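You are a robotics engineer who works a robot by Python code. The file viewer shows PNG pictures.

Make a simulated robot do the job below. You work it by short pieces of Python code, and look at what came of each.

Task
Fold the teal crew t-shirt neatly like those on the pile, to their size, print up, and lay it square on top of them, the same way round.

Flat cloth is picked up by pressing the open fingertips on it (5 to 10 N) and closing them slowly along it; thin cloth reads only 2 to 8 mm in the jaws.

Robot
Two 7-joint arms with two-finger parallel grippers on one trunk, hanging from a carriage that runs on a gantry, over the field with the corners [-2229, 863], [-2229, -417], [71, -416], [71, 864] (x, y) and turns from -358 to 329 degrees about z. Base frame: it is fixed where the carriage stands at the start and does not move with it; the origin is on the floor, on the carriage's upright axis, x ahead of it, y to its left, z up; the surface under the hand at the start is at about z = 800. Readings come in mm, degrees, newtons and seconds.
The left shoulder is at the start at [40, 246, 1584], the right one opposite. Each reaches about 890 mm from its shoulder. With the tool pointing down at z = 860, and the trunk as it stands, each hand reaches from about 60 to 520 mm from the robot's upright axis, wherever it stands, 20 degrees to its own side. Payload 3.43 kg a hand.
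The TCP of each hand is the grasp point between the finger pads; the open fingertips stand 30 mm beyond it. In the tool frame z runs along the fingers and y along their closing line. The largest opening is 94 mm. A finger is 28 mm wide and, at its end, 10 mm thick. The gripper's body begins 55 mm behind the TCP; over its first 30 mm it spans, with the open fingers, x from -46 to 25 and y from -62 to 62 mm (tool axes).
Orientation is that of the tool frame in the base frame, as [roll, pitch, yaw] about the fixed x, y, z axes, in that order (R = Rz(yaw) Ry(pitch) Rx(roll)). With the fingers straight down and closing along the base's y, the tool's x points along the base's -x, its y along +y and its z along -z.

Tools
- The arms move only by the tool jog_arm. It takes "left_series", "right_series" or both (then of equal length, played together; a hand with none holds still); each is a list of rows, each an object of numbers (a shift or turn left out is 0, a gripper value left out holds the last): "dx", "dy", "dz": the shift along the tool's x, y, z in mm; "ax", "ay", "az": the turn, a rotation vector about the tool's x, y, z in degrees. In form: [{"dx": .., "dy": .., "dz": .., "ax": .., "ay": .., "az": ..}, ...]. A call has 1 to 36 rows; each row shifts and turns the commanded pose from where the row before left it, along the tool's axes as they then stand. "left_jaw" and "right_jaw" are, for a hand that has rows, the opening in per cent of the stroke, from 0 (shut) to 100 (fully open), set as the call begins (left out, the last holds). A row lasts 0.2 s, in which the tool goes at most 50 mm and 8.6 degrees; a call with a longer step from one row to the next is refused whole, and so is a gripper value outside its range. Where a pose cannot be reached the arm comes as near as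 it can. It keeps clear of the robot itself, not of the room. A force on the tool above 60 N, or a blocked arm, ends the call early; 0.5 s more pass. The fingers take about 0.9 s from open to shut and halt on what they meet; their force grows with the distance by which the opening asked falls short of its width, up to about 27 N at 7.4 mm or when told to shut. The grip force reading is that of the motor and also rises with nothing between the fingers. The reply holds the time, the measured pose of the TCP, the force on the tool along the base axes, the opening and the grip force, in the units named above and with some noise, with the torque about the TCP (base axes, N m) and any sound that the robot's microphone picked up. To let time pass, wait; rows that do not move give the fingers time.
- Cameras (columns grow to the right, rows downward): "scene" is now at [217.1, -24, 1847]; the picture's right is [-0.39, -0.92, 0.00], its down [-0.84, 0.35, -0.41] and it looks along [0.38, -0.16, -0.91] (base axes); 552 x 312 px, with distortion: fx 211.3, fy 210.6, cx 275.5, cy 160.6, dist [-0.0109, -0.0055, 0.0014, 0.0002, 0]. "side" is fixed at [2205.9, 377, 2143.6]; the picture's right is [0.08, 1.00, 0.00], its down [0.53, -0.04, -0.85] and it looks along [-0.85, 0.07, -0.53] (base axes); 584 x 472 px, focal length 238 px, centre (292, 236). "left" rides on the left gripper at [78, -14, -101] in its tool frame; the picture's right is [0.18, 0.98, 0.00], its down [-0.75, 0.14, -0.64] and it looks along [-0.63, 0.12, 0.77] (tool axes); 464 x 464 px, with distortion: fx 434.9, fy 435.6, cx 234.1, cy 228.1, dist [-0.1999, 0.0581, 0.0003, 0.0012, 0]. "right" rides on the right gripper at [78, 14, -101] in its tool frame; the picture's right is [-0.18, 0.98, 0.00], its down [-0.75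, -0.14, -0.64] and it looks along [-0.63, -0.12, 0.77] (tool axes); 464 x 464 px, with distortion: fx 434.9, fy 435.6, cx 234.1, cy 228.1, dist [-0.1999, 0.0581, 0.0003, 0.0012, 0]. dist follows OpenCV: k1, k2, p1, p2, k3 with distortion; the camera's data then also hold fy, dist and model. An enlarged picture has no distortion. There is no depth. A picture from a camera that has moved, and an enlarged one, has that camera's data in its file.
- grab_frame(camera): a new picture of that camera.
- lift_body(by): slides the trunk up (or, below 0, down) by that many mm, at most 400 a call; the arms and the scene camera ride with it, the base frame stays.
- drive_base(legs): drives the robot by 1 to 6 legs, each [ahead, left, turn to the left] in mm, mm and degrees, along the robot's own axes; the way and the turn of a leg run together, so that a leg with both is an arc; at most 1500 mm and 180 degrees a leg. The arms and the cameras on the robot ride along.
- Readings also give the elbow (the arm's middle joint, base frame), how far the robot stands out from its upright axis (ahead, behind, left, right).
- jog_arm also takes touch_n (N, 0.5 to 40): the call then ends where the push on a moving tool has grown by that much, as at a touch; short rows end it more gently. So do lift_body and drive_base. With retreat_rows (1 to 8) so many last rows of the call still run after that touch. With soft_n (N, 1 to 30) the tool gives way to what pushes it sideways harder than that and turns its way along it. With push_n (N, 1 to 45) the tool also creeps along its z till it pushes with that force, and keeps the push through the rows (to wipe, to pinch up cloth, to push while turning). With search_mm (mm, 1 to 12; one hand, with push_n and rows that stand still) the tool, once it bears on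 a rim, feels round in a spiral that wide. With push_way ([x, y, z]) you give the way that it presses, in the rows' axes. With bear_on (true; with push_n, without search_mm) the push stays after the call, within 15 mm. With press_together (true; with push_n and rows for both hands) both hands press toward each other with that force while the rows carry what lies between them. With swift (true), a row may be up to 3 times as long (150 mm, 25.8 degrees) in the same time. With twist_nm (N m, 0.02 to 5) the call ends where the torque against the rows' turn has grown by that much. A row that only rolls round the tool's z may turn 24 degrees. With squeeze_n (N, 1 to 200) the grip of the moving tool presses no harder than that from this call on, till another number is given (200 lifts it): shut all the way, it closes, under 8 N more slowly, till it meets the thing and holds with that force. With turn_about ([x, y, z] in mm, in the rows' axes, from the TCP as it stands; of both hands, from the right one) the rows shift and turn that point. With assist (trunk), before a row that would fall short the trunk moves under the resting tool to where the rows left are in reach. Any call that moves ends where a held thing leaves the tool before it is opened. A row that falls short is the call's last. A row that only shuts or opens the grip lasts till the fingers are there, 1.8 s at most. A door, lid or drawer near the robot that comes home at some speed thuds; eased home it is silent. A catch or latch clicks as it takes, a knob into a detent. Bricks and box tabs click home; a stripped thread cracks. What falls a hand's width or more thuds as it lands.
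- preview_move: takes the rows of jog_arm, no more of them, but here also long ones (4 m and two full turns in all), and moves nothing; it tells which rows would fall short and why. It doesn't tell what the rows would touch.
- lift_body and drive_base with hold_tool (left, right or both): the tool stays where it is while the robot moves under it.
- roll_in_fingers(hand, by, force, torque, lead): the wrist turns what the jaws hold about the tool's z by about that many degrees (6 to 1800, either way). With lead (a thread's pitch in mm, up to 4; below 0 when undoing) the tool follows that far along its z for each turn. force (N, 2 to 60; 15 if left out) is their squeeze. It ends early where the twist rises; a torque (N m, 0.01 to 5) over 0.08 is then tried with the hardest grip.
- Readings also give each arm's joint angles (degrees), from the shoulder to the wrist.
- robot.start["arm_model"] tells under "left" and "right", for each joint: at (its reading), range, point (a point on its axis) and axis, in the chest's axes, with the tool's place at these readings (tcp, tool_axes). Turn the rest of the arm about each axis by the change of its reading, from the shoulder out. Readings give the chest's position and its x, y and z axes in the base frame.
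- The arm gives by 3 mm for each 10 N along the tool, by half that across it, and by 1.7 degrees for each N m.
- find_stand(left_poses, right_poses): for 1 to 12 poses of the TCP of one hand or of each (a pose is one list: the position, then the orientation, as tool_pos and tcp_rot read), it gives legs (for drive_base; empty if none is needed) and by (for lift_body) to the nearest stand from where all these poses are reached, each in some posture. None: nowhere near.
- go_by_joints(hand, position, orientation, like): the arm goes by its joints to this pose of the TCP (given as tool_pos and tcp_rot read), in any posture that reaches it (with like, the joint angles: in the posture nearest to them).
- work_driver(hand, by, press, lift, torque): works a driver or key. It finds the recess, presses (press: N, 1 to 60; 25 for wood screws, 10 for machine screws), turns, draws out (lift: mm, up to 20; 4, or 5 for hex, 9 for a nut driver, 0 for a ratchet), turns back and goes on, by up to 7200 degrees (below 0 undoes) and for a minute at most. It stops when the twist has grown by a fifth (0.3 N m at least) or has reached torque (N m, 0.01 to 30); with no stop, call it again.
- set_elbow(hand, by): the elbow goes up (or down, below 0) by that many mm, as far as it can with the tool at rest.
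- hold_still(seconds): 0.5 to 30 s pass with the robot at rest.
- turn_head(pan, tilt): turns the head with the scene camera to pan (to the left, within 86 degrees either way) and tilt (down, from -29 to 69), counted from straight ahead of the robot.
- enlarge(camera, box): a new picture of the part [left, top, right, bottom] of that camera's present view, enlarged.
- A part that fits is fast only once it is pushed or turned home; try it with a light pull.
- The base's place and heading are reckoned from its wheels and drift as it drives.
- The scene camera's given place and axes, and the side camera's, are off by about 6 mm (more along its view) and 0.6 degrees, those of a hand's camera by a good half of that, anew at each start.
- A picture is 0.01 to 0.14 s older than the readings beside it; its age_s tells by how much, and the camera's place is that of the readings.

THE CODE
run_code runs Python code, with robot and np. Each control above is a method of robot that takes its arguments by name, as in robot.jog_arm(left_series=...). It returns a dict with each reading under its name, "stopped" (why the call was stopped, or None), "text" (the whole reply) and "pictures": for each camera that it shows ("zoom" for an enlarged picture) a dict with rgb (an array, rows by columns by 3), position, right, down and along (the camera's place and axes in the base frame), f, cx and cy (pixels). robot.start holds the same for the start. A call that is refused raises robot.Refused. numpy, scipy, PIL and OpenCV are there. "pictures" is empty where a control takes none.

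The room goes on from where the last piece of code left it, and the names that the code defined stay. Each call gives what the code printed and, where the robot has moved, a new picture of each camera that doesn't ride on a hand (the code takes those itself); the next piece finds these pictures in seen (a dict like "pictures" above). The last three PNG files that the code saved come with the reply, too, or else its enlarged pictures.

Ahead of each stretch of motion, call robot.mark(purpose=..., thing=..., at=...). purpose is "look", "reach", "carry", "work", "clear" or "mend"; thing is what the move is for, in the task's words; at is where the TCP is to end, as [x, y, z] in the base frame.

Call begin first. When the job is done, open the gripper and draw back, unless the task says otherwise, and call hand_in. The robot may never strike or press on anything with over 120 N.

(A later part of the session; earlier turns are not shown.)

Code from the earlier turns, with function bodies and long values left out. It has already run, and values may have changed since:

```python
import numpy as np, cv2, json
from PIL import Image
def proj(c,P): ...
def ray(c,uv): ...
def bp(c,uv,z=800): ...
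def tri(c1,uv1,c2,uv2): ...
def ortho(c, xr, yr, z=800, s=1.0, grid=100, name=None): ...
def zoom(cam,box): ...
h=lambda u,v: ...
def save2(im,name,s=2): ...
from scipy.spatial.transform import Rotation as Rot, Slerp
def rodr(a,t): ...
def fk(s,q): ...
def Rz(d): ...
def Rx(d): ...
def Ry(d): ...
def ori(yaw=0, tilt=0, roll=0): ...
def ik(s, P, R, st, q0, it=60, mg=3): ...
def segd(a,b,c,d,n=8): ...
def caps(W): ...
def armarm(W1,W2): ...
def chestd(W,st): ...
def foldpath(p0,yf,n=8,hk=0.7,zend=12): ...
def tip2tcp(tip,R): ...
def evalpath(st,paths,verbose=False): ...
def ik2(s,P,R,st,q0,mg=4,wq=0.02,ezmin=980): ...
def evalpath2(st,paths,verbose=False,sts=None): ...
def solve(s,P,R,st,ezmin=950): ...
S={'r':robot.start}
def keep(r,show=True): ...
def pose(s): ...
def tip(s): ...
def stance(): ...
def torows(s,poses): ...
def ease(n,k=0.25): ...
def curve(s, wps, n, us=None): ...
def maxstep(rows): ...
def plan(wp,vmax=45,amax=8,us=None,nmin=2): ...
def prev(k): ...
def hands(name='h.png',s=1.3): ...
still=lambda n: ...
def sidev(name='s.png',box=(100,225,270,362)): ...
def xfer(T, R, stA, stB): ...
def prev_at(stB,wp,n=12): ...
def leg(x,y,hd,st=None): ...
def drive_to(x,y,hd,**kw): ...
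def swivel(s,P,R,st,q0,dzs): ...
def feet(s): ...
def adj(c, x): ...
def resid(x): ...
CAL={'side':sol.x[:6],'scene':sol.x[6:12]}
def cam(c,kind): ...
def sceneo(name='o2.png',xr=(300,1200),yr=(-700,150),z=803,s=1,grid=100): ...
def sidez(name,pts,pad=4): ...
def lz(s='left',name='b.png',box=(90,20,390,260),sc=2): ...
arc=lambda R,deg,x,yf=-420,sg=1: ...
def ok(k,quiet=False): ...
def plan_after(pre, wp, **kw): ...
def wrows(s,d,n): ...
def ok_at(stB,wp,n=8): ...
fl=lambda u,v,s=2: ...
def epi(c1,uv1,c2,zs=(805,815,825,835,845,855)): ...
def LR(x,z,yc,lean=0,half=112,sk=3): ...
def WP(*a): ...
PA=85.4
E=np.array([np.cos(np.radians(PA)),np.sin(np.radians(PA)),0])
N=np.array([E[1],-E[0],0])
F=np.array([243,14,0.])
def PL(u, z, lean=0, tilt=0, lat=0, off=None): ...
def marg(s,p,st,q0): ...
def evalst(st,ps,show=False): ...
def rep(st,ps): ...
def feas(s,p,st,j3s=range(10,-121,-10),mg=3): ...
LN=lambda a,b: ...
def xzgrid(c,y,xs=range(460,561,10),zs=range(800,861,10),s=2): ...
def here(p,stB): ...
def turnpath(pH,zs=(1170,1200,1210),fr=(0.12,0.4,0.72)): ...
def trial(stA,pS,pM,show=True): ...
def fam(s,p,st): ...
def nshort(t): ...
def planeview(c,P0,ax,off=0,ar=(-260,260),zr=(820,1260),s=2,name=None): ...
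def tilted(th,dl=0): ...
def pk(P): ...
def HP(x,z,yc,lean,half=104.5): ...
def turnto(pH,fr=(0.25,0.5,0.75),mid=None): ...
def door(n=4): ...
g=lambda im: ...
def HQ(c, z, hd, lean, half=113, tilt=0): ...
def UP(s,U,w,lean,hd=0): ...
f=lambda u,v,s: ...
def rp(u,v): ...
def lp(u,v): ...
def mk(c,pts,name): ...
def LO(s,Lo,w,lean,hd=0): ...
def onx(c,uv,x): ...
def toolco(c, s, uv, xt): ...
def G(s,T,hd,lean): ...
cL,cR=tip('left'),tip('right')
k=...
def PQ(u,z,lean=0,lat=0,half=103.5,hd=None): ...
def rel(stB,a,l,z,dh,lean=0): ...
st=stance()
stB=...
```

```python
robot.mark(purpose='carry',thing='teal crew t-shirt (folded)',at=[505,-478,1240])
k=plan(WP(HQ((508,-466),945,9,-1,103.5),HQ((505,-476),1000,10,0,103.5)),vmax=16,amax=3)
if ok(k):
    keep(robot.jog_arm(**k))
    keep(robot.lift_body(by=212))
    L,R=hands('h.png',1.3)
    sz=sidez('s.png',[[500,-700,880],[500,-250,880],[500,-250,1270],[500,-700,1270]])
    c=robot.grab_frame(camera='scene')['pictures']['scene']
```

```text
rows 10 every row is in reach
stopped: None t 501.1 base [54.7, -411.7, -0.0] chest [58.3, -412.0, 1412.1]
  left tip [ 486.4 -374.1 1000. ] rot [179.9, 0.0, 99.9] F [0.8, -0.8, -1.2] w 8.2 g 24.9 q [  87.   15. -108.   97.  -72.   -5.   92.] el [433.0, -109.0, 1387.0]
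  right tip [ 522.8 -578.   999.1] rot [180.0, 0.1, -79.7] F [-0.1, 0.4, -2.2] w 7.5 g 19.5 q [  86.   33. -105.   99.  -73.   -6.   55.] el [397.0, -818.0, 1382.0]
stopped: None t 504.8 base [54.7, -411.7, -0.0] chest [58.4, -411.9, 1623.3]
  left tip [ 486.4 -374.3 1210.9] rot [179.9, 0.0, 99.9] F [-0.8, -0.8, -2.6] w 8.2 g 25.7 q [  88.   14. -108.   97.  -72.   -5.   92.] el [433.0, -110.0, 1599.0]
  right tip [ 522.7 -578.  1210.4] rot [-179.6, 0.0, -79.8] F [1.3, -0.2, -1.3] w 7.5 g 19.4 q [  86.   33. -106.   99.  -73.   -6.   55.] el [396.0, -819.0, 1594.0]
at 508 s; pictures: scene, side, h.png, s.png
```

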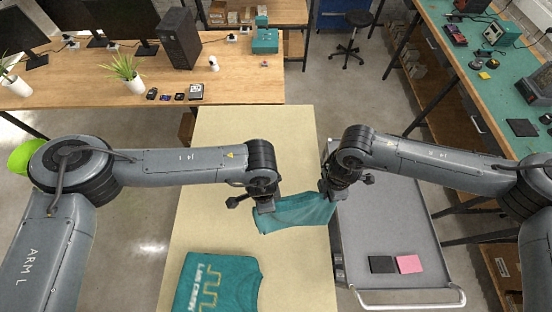

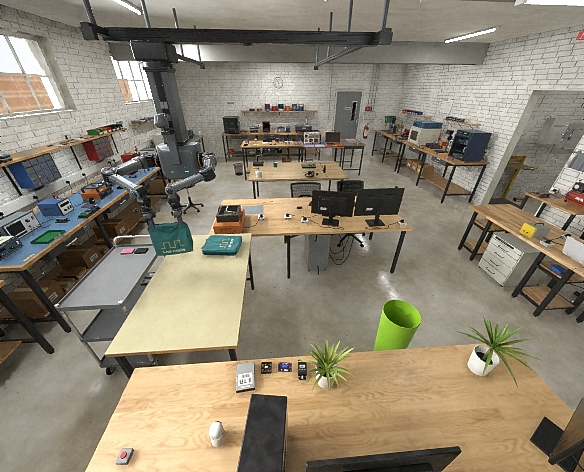

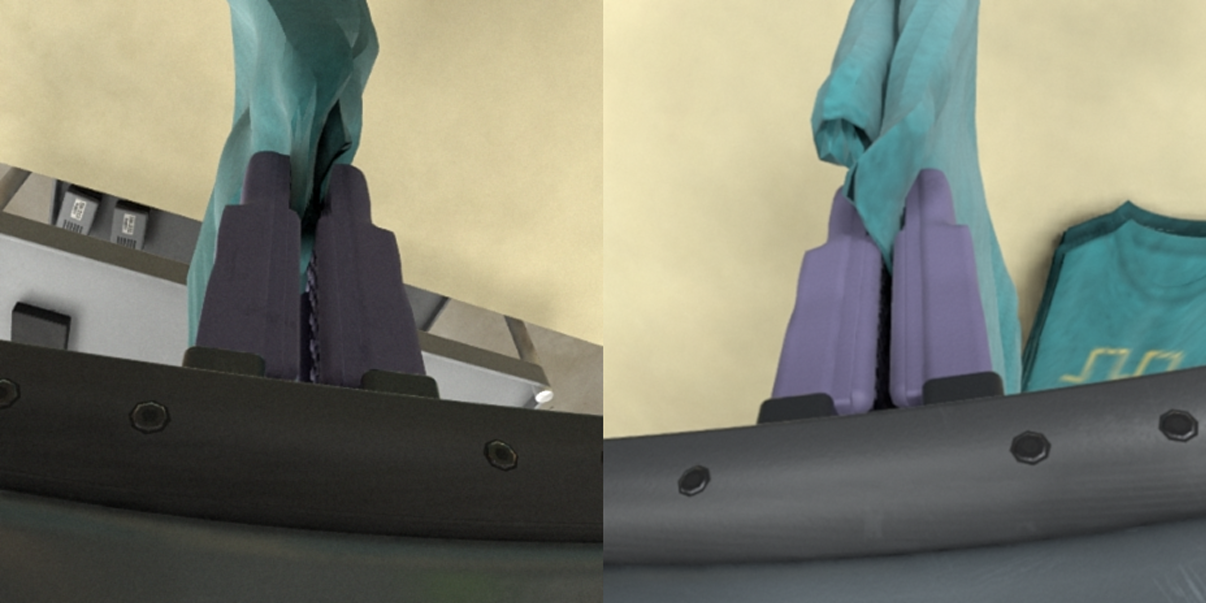

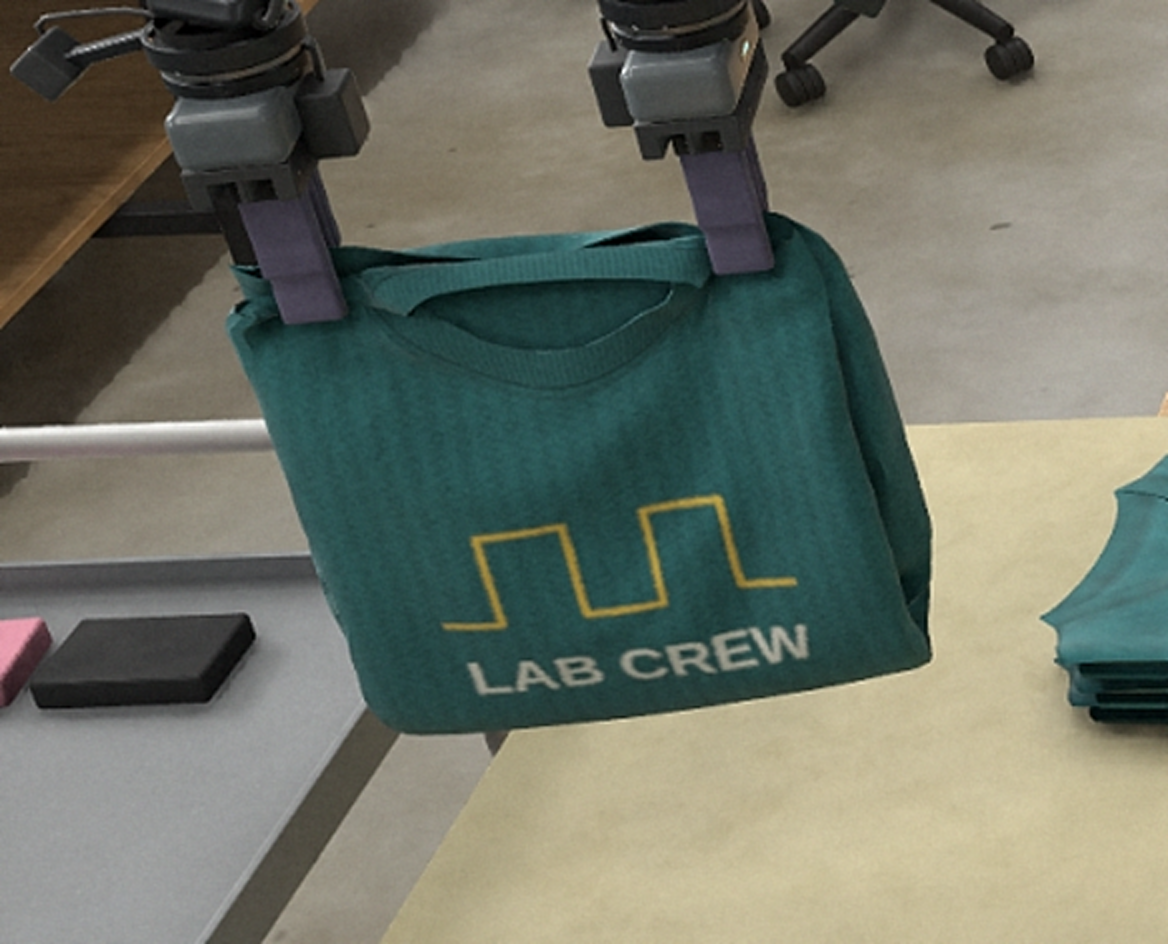

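```python
def vplane(c,O,hd,off,lr=(-200,200),zr=(860,1260),s=2,name=None,grid=50):
    # vertical plane square to heading hd, off mm ahead of O; columns run to the robot's left (as seen from ahead)
    e=np.array([np.cos(np.radians(hd)),np.sin(np.radians(hd)),0]); n=np.array([-e[1],e[0],0])
    ls=np.arange(lr[0],lr[1],1/s); zs=np.arange(zr[1],zr[0],-1/s); Z,Ls=np.meshgrid(zs,ls,indexing='ij')
    P=np.array([O[0],O[1],0])+off*e+Ls[...,None]*n+Z[...,None]*[0,0,1]
    uv=proj(c,P).astype(np.float32); im=np.ascontiguousarray(g(cv2.remap(c['rgb'],uv[...,0],uv[...,1],cv2.INTER_CUBIC)))
    ov=im.copy()
    for l in range(int(np.ceil(lr[0]/grid))*grid,lr[1],grid): q=int((l-lr[0])*s); cv2.line(ov,(q,0),(q,im.shape[0]),(255,255,255),1); cv2.putText(im,str(l),(q+2,12),0,0.4,(255,0,0),1)
    for z in range(int(np.ceil(zr[0]/grid))*grid,zr[1],grid): q=int((zr[1]-z)*s); cv2.line(ov,(0,q),(im.shape[1],q),(255,255,255),1); cv2.putText(im,str(z),(2,q-2),0,0.4,(255,0,0),1)
    im=cv2.addWeighted(im,0.7,ov,0.3,0)
    if name: Image.fromarray(im).save(name)
    return im
O=(tip('left')+tip('right'))/2
vplane(sz,O,10,12,name='a.png')
c=cam(robot.grab_frame(camera='scene')['pictures']['scene'],'scene')
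z1=cam(zoom('scene',[235,175,355,250]),'scene'); save2(g(z1['rgb']),'b.png',2)
ortho(z1,(380,620),(-680,-280),z=950,s=2.5,grid=50,name='c.png')
```

```text
at 512 s; pictures: a.png, b.png, c.png
```

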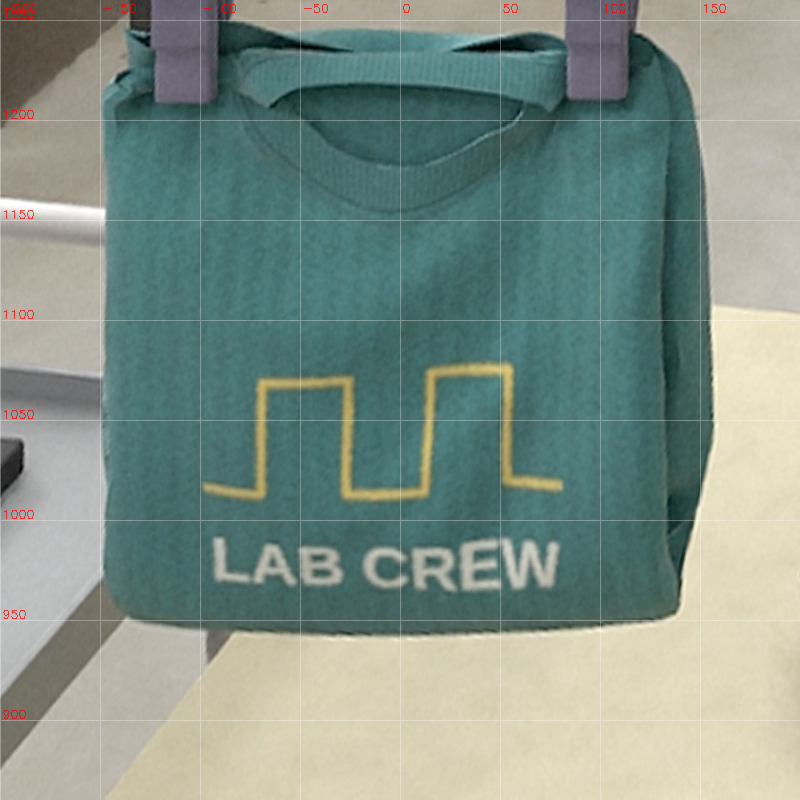

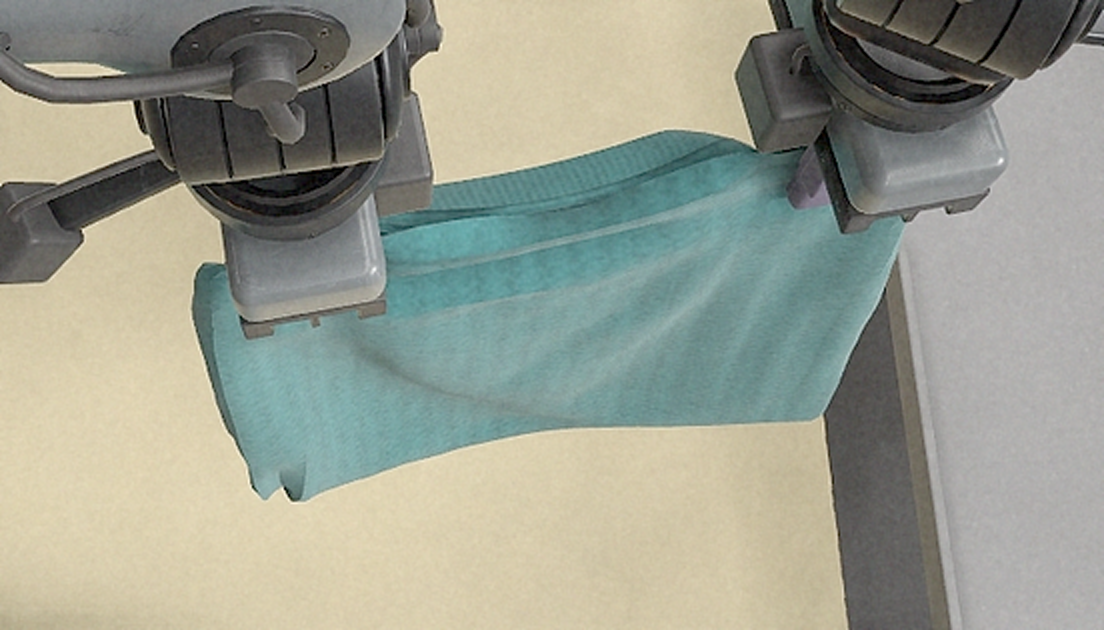

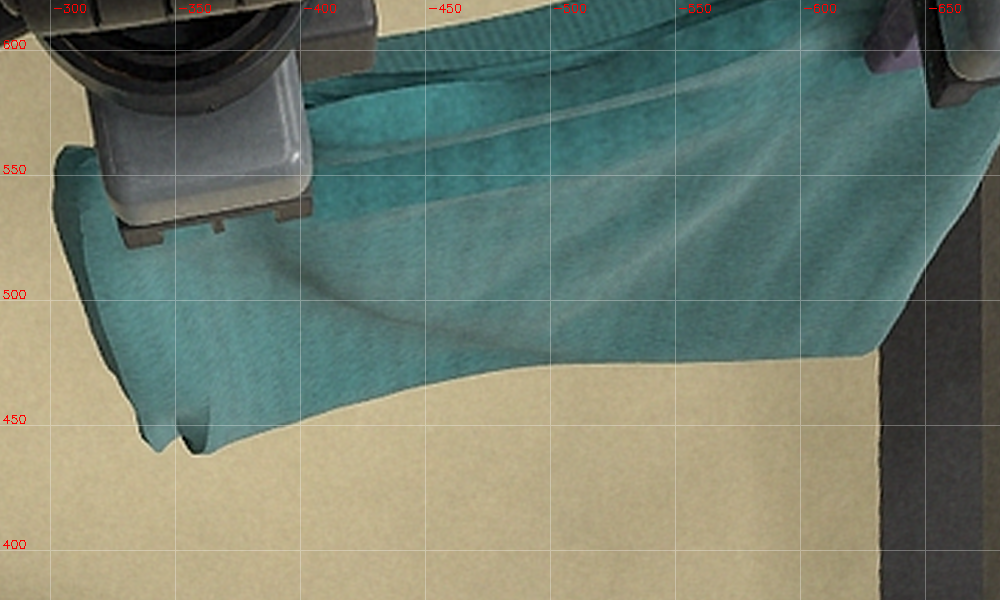

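```python
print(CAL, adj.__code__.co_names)
c0=robot.grab_frame(camera='scene')['pictures']['scene']; a0=cam(c0,'scene')
Q=Rz(75); c1=dict(c0); 
for kk in ('position','right','down','along'): c1[kk]=Q@np.array(c0[kk])
a1=cam(c1,'scene'); print([np.round(Q@a0[kk]-a1[kk],4) for kk in ('position','right','down','along')])
robot.mark(purpose='carry',thing='teal crew t-shirt (folded)',at=[235,2,1240])
keep(robot.drive_base(legs=[[0,0,75]]))
L,R=hands('h.png',1.3)
sz=sidez('s.png',[[100,-380,800],[400,-380,800],[400,100,800],[100,100,1280],[400,-380,1280]])
```

```text
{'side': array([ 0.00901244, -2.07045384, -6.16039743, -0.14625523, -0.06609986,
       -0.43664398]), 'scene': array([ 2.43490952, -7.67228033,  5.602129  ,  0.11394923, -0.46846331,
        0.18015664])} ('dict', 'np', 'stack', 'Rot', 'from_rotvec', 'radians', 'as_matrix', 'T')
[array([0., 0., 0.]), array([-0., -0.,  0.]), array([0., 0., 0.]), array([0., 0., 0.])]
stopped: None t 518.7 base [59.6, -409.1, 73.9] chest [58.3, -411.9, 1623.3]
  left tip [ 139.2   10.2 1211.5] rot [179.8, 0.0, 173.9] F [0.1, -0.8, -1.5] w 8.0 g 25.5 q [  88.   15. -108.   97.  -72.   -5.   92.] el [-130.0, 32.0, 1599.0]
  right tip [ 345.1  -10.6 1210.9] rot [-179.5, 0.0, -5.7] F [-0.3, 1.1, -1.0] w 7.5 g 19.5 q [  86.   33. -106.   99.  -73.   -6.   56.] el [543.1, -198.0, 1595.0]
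at 520 s; pictures: scene, side, h.png, s.png
```

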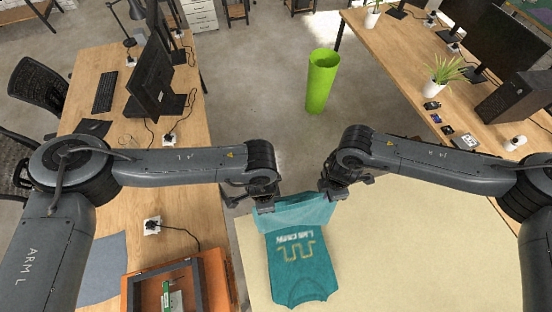

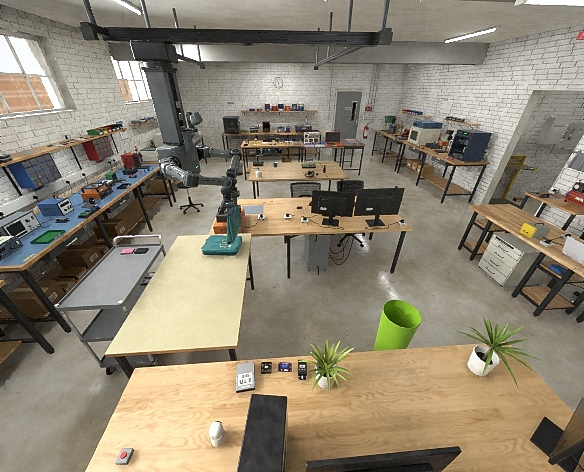

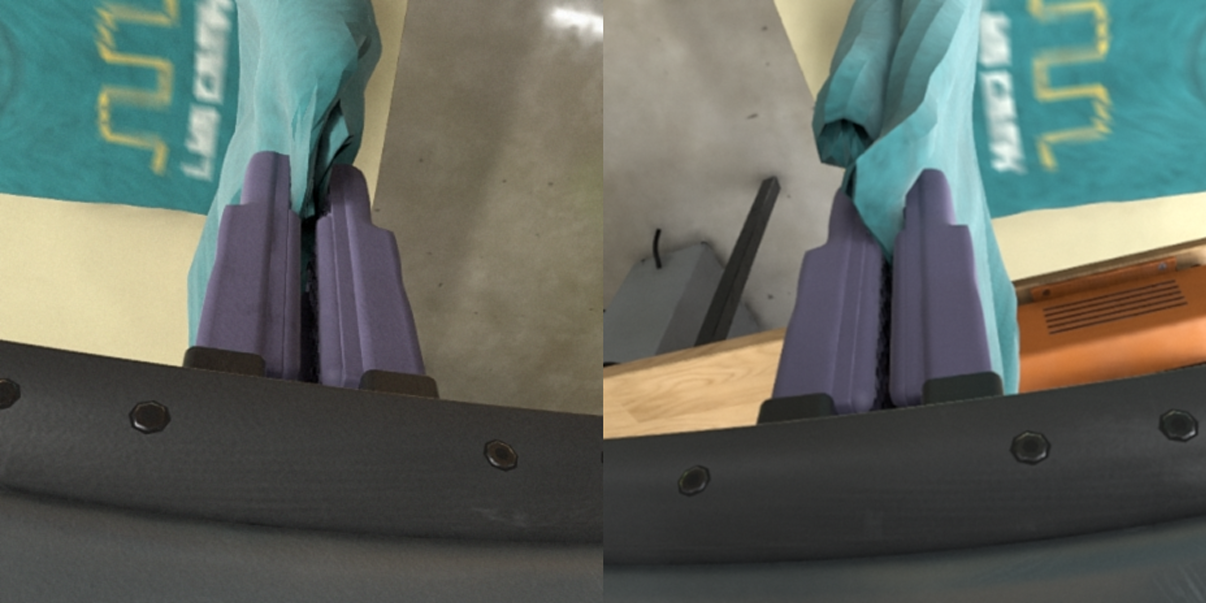

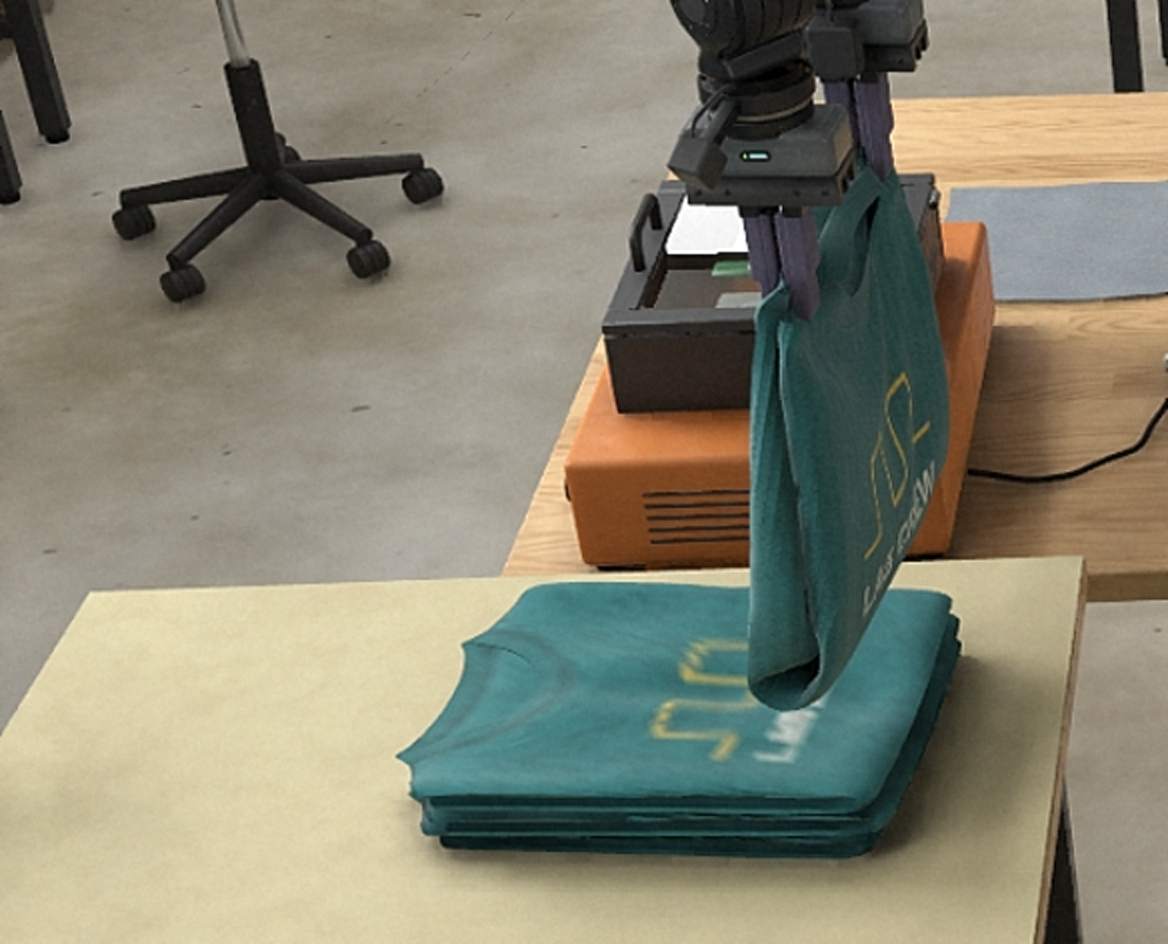

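```python
def portho(c,z,ur=(-400,80),lr=(-220,220),s=2,name=None,grid=50,br=True):
    # pile frame: up = toward the fold edge (u), right = +N (far side from the start)
    us=np.arange(ur[1],ur[0],-1/s); ls=np.arange(lr[0],lr[1],1/s); U,Ls=np.meshgrid(us,ls,indexing='ij')
    P=F+U[...,None]*E+Ls[...,None]*N+[0,0,z]
    uv=proj(c,P).astype(np.float32); im=cv2.remap(c['rgb'],uv[...,0],uv[...,1],cv2.INTER_CUBIC); im[((P-c['position'])@c['along'])<=0]=0
    im=np.ascontiguousarray(g(im) if br else im); ov=im.copy()
    if grid:
        for l in range(int(np.ceil(lr[0]/grid))*grid,lr[1],grid): q=int((l-lr[0])*s); cv2.line(ov,(q,0),(q,im.shape[0]),(255,255,255),1); cv2.putText(im,str(l),(q+2,12),0,0.4,(255,0,0),1)
        for u in range(int(np.ceil(ur[0]/grid))*grid,ur[1],grid): q=int((ur[1]-u)*s); cv2.line(ov,(0,q),(im.shape[1],q),(255,255,255),1); cv2.putText(im,str(u),(2,q-2),0,0.4,(255,0,0),1)
        im=cv2.addWeighted(im,0.7,ov,0.3,0)
    if name: Image.fromarray(im).save(name)
    return im
def pscene():
    c=cam(robot.grab_frame(camera='scene')['pictures']['scene'],'scene')
    uv=proj(c,[F+u*E+l*N+[0,0,850] for u in (-400,80) for l in (-220,220)]); lo=np.clip(uv.min(0),0,[551,311]); hi=np.clip(uv.max(0),0,[552,312])
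    return cam(zoom('scene',[lo[0],lo[1],hi[0],hi[1]]),'scene')
zp=pscene(); a=portho(zp,848,s=1.5); b=portho(sz,848,s=1.5)
Image.fromarray(np.hstack([a,b])).save('a.png')
Image.fromarray(np.hstack([portho(L,848,s=1.5),portho(R,848,s=1.5)])).save('b.png')
im=cv2.resize(g(sz['rgb']),None,fx=2,fy=2,interpolation=cv2.INTER_CUBIC)
for s in ('left','right'):
    P,R_=pose(s); T=tip(s)
    for y in (-14,14):
        q=(proj(sz,[T+14*R_[:,0]+y*R_[:,1],T-14*R_[:,0]+y*R_[:,1]])*2+.5).round().astype(int); cv2.line(im,tuple(q[0]),tuple(q[1]),(255,0,0),1)
Image.fromarray(im[100:400,650:1000]).resize((1050,900)).save('c.png')
```

```text
at 524 s; pictures: a.png, b.png, c.png
```

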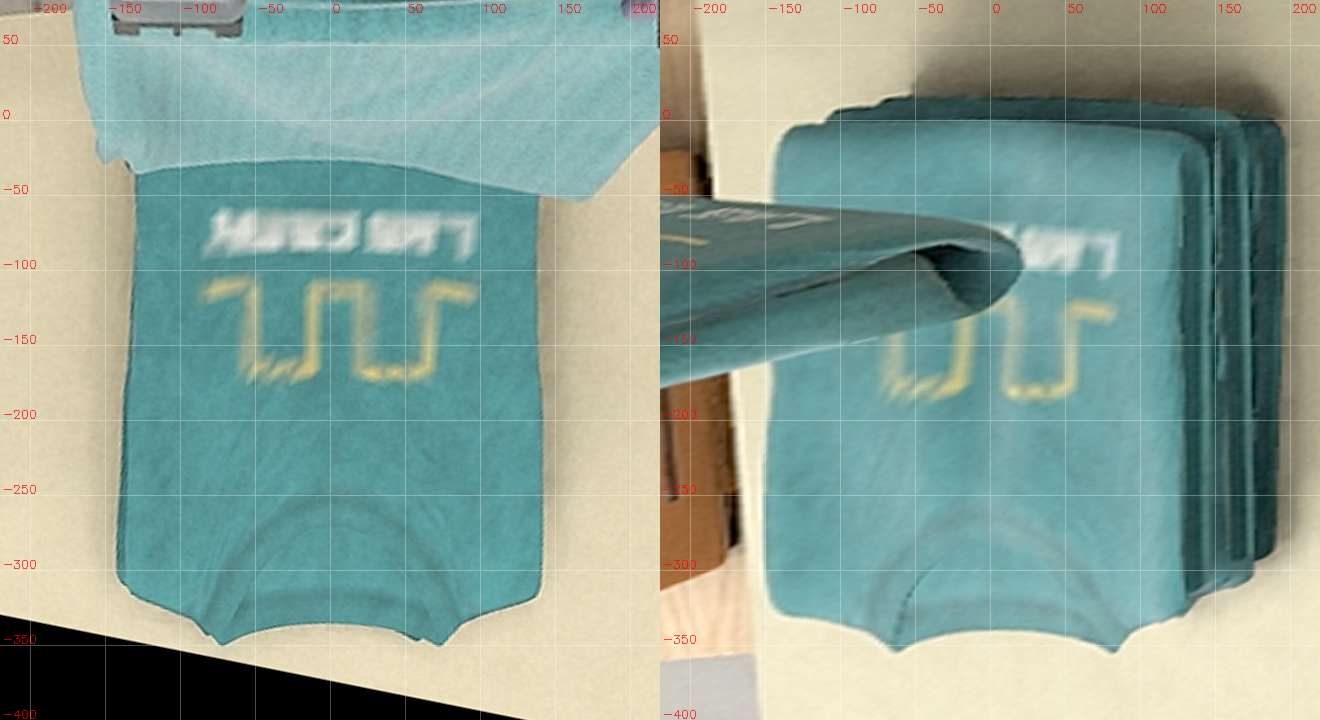

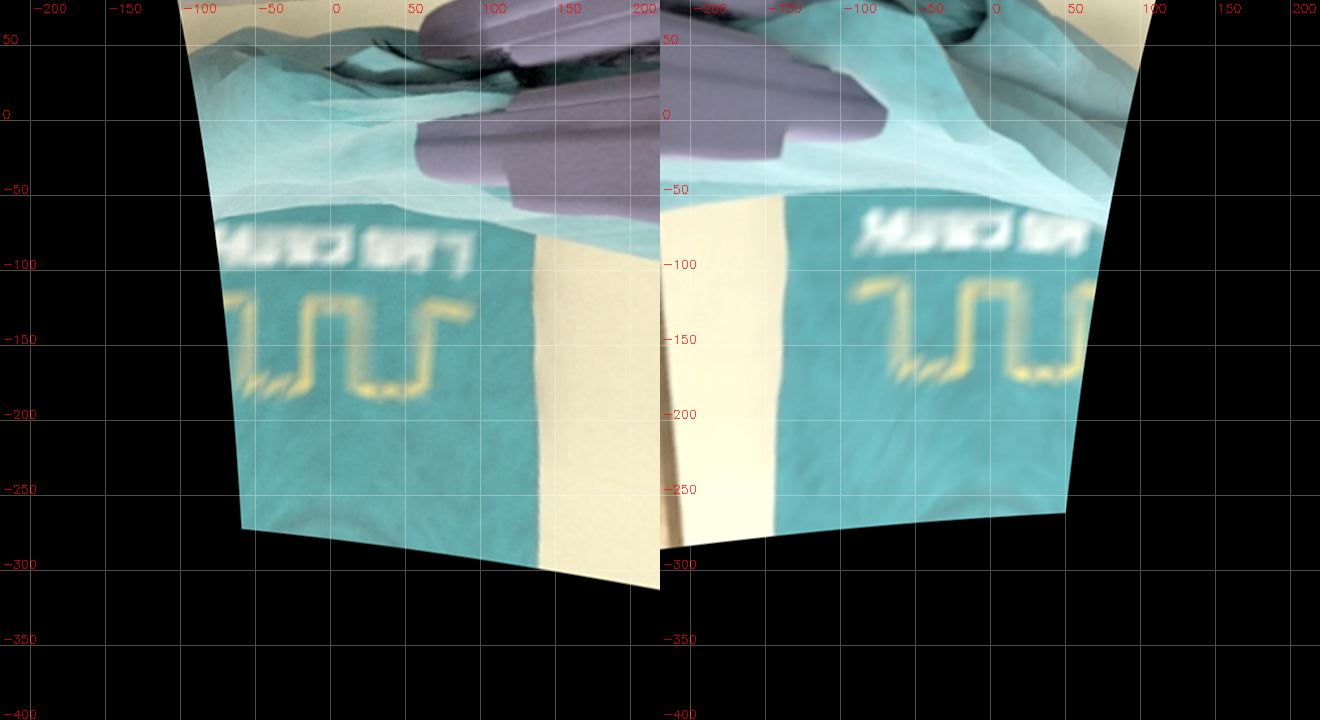

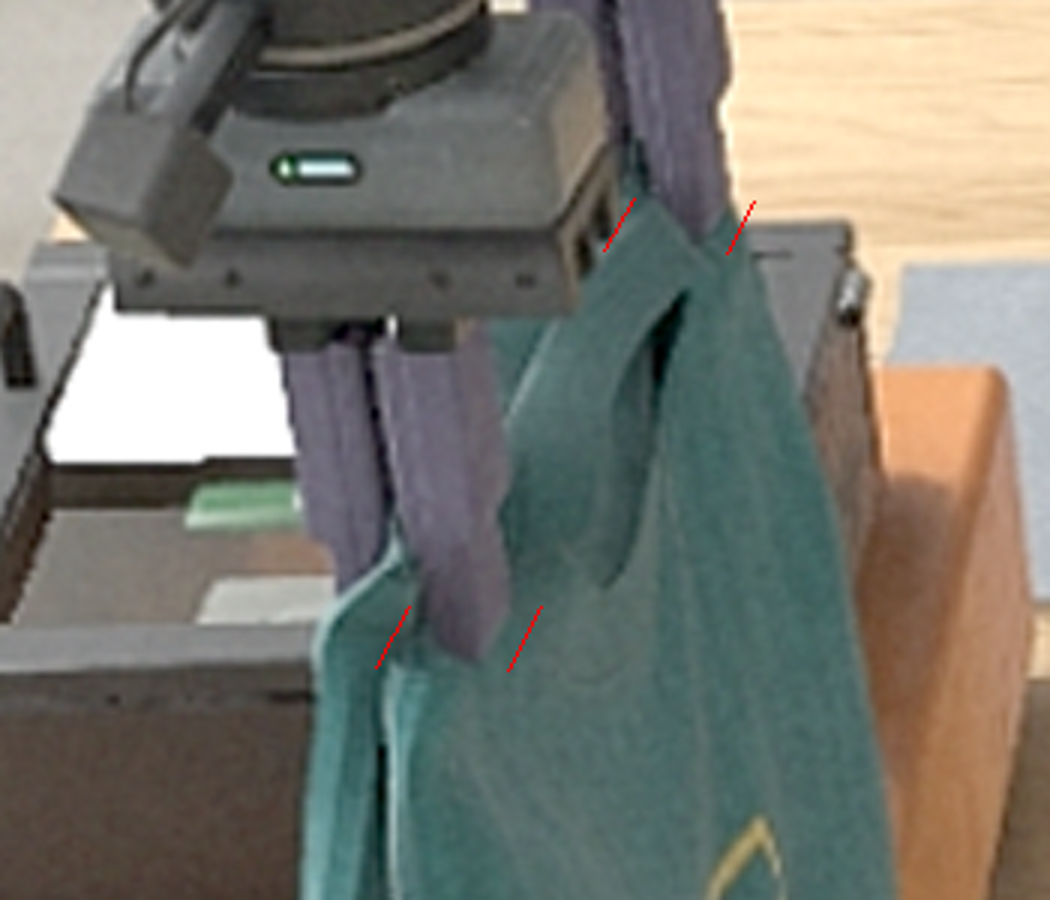

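```python
PP=lambda u,z,lean,lat=0:PQ(u,z,lean,lat=lat,hd=85.0)
full=[PP(18,1150,0,1),PP(16,1098,0,1),PP(-35,1068,3,1),PP(-95,1025,8,0),PP(-155,968,14,0),PP(-208,912,20,-1),PP(-230,880,24,-1)]
ok(plan(WP(*full),vmax=16,amax=3))
robot.mark(purpose='carry',thing='teal crew t-shirt (folded)',at=[225,-228,907])
k=plan(WP(*full[:4]),vmax=15,amax=3,us=None)
if ok(k):
    keep(robot.jog_arm(**k))
    L,R=hands('h.png',1.3)
    sz=sidez('s.png',[[100,-380,800],[400,-380,800],[400,100,800],[100,100,1100],[400,-380,1100]])
```

```text
rows 36 every row is in reach
rows 27 every row is in reach
stopped: None t 534.3 base [59.6, -409.1, 73.9] chest [58.4, -411.8, 1624.3]
  left tip [ 132.6  -72.2 1025.5] rot [172.0, 0.1, 175.0] F [0.8, 0.2, -0.9] w 8.0 g 24.8 q [  67.    6. -121.   89.  -56.  -30.   93.] el [-93.0, -9.0, 1475.0]
  right tip [ 339.1  -90.4 1025.7] rot [-172.0, -0.2, -4.9] F [0.2, 0.7, 0.1] w 7.5 g 19.3 q [  66.   35. -117.   97.  -44.  -30.   44.] el [544.0, -237.0, 1492.0]
at 535 s; pictures: scene, side, h.png, s.png
```

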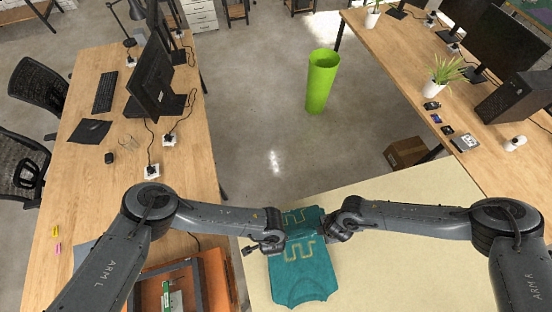

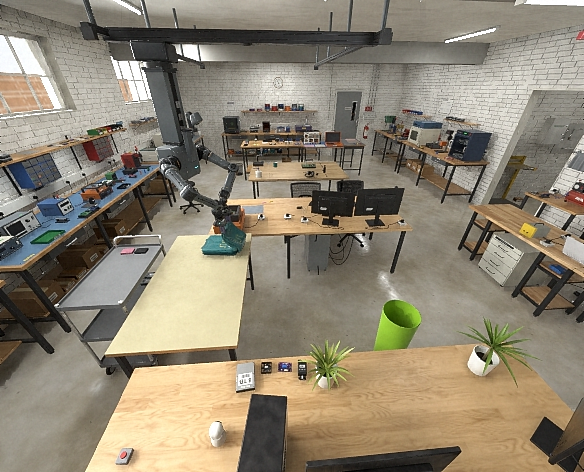

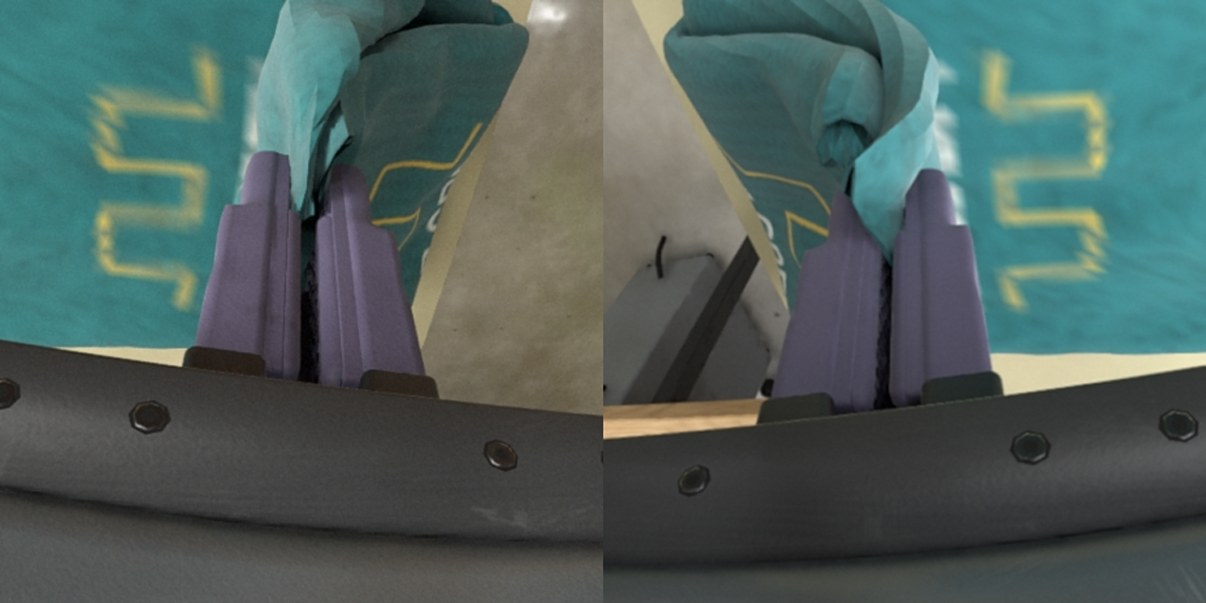

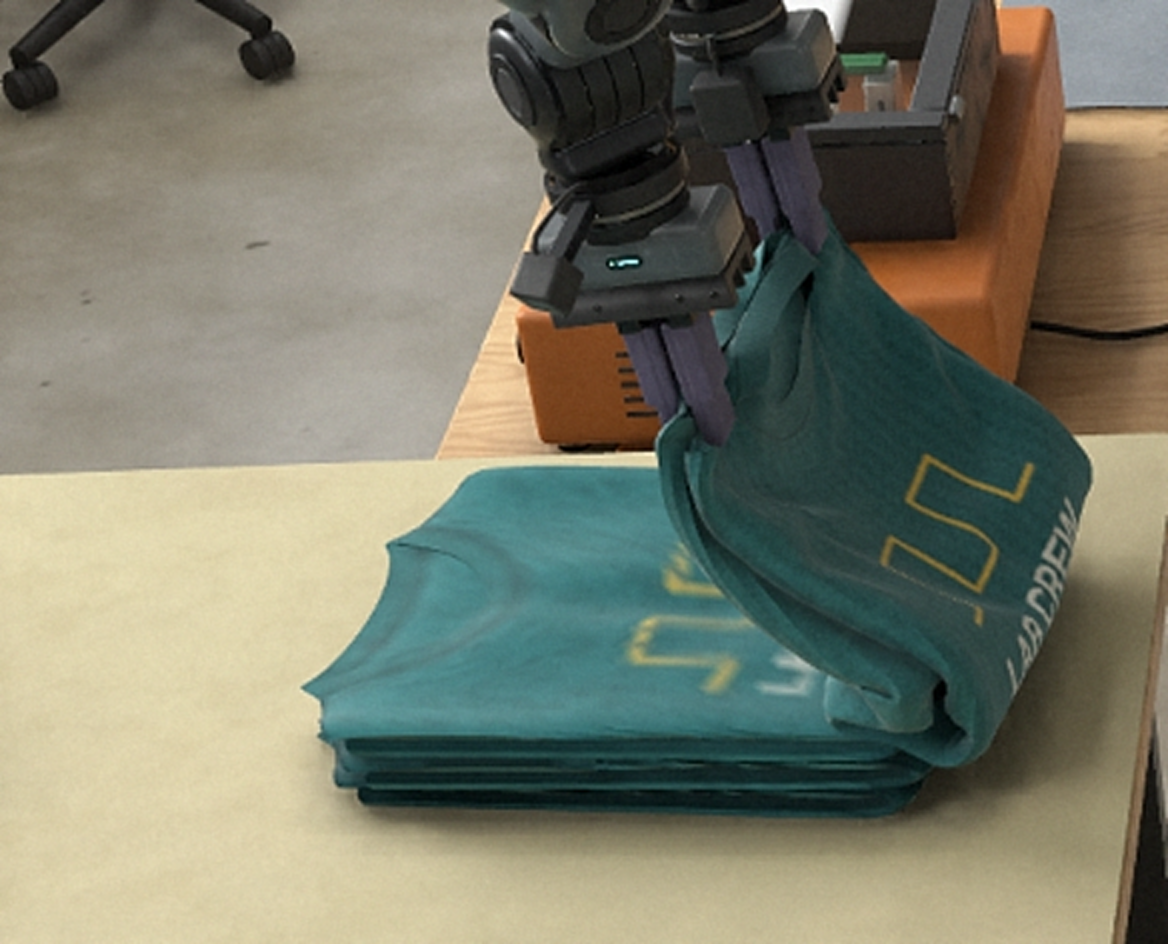

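```python
print(stance(), tip('left').round(1), tip('right').round(1))
s1=sidez('a.png',[[380,-130,820],[380,90,820],[380,90,980],[380,-130,980]])
L=robot.grab_frame(camera='left')['pictures']['left']; R=robot.grab_frame(camera='right')['pictures']['right']
a=zoom('left',[160,0,440,280]); b=zoom('right',[20,0,300,280])
save2(np.hstack([g(a['rgb']),g(b['rgb'])]),'b.png',1.4)
zp=pscene(); save2(g(zp['rgb']),'c.png',2)
```

```text
(58.4, -411.8, 1624.3, np.float64(73.98456039373433)) [ 132.6  -72.2 1025.5] [ 339.1  -90.4 1025.7]
at 535 s; pictures: a.png, b.png, c.png
```

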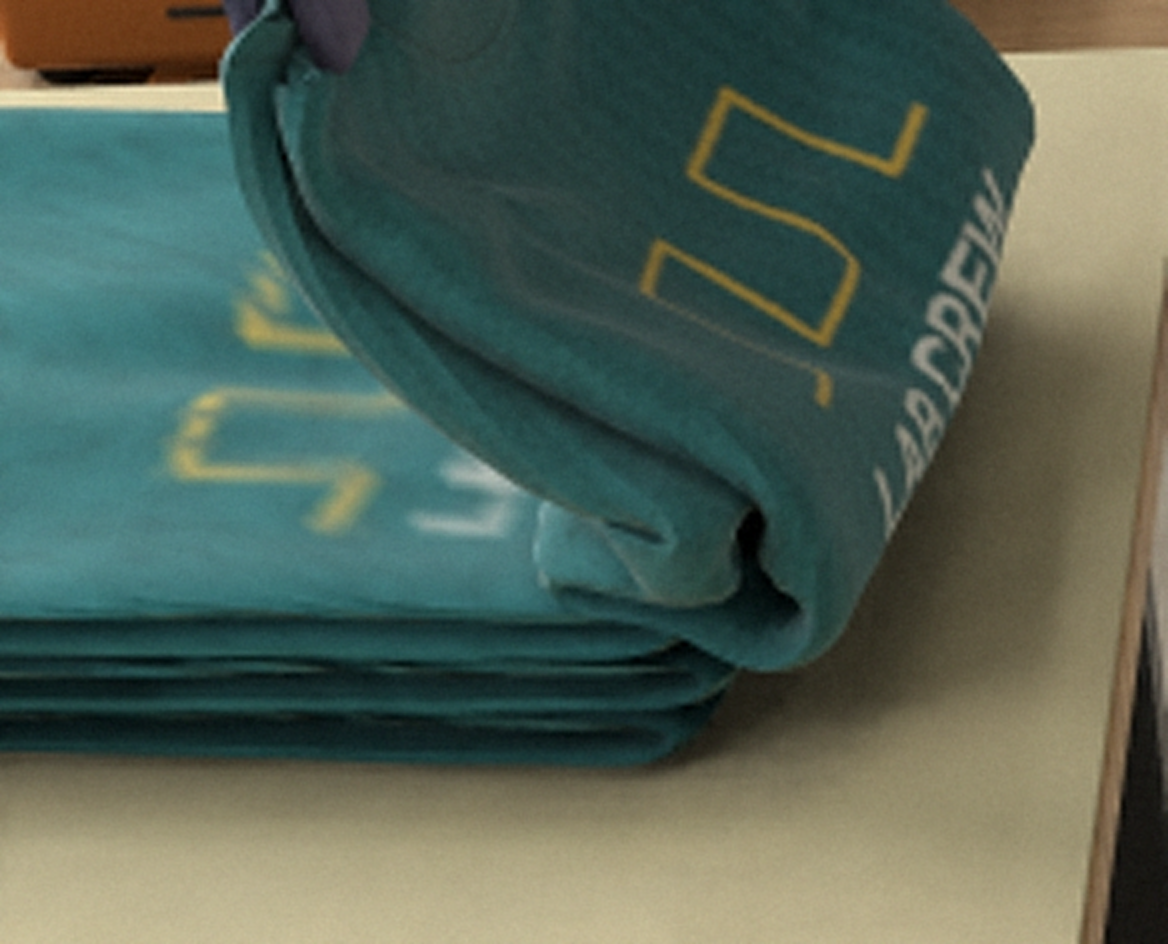

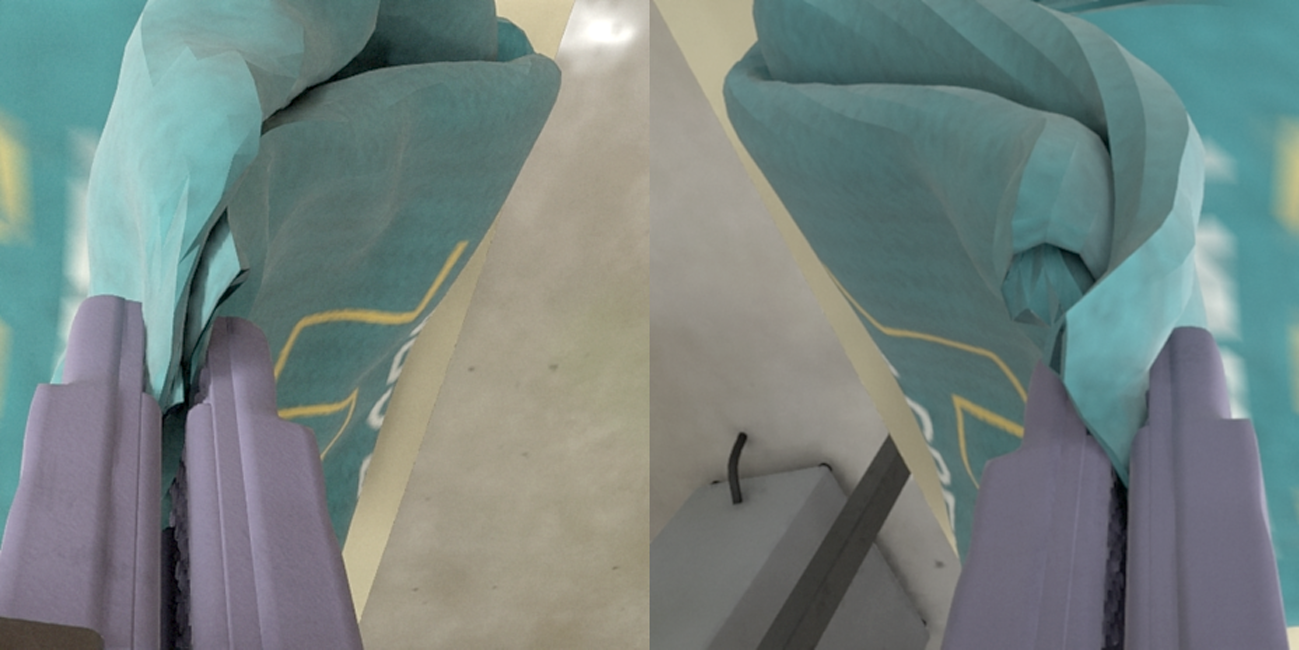

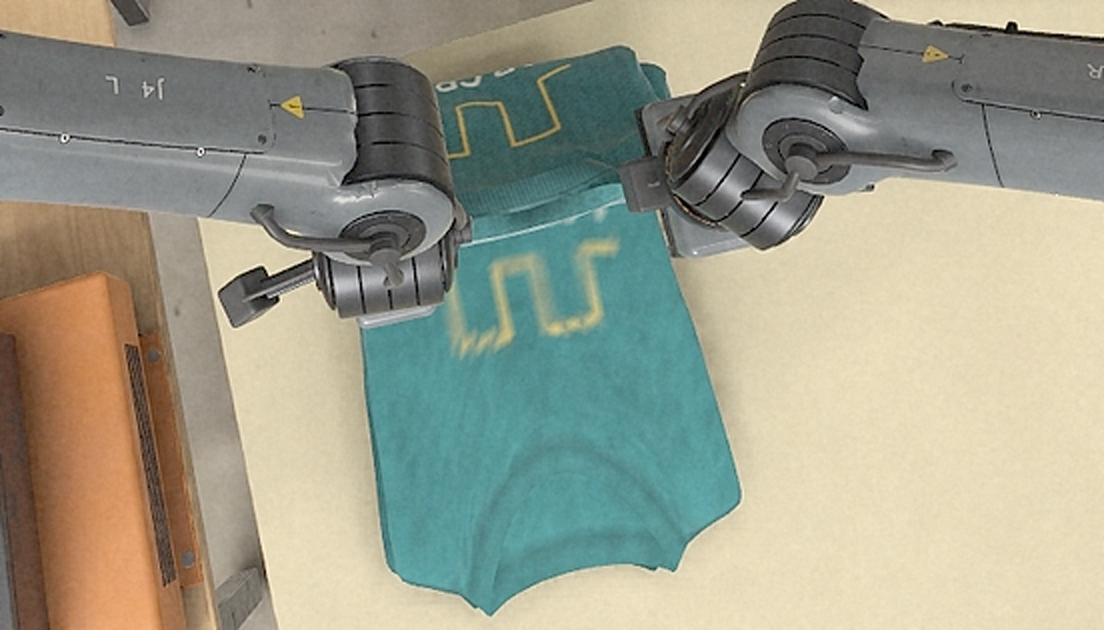

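```python
robot.mark(purpose='mend',thing='teal crew t-shirt (tucked fold end)',at=[248,66,1180])
k=plan(WP(PP(-62,1090,5,0),PP(-10,1145,2,1),PP(52,1150,0,1)),vmax=15,amax=3)
if ok(k):
    keep(robot.jog_arm(**k))
    L,R=hands('h.png',1.3)
    sz=sidez('s.png',[[100,-200,800],[400,-200,800],[400,130,800],[100,130,1200],[400,-200,1200]])
    zp=pscene(); portho(zp,885,ur=(-200,120),s=2,name='a.png')
```

```text
rows 20 every row is in reach
stopped: None t 539.8 base [59.6, -409.1, 73.9] chest [58.4, -411.9, 1623.2]
  left tip [ 144.9   75.5 1149.6] rot [179.8, -0.2, 174.8] F [0.9, -0.4, -1.5] w 8.0 g 25.4 q [  82.   11. -112.   78.  -66.   -3.   79.] el [-108.0, 25.0, 1566.0]
  right tip [ 351.8   56.8 1149.4] rot [-179.9, 0.1, -5.2] F [0.9, -1.1, -1.0] w 7.5 g 18.9 q [  81.   23. -108.   75.  -67.   -3.   42.] el [493.0, -164.1, 1560.0]
at 540 s; pictures: scene, side, h.png, s.png, a.png
```

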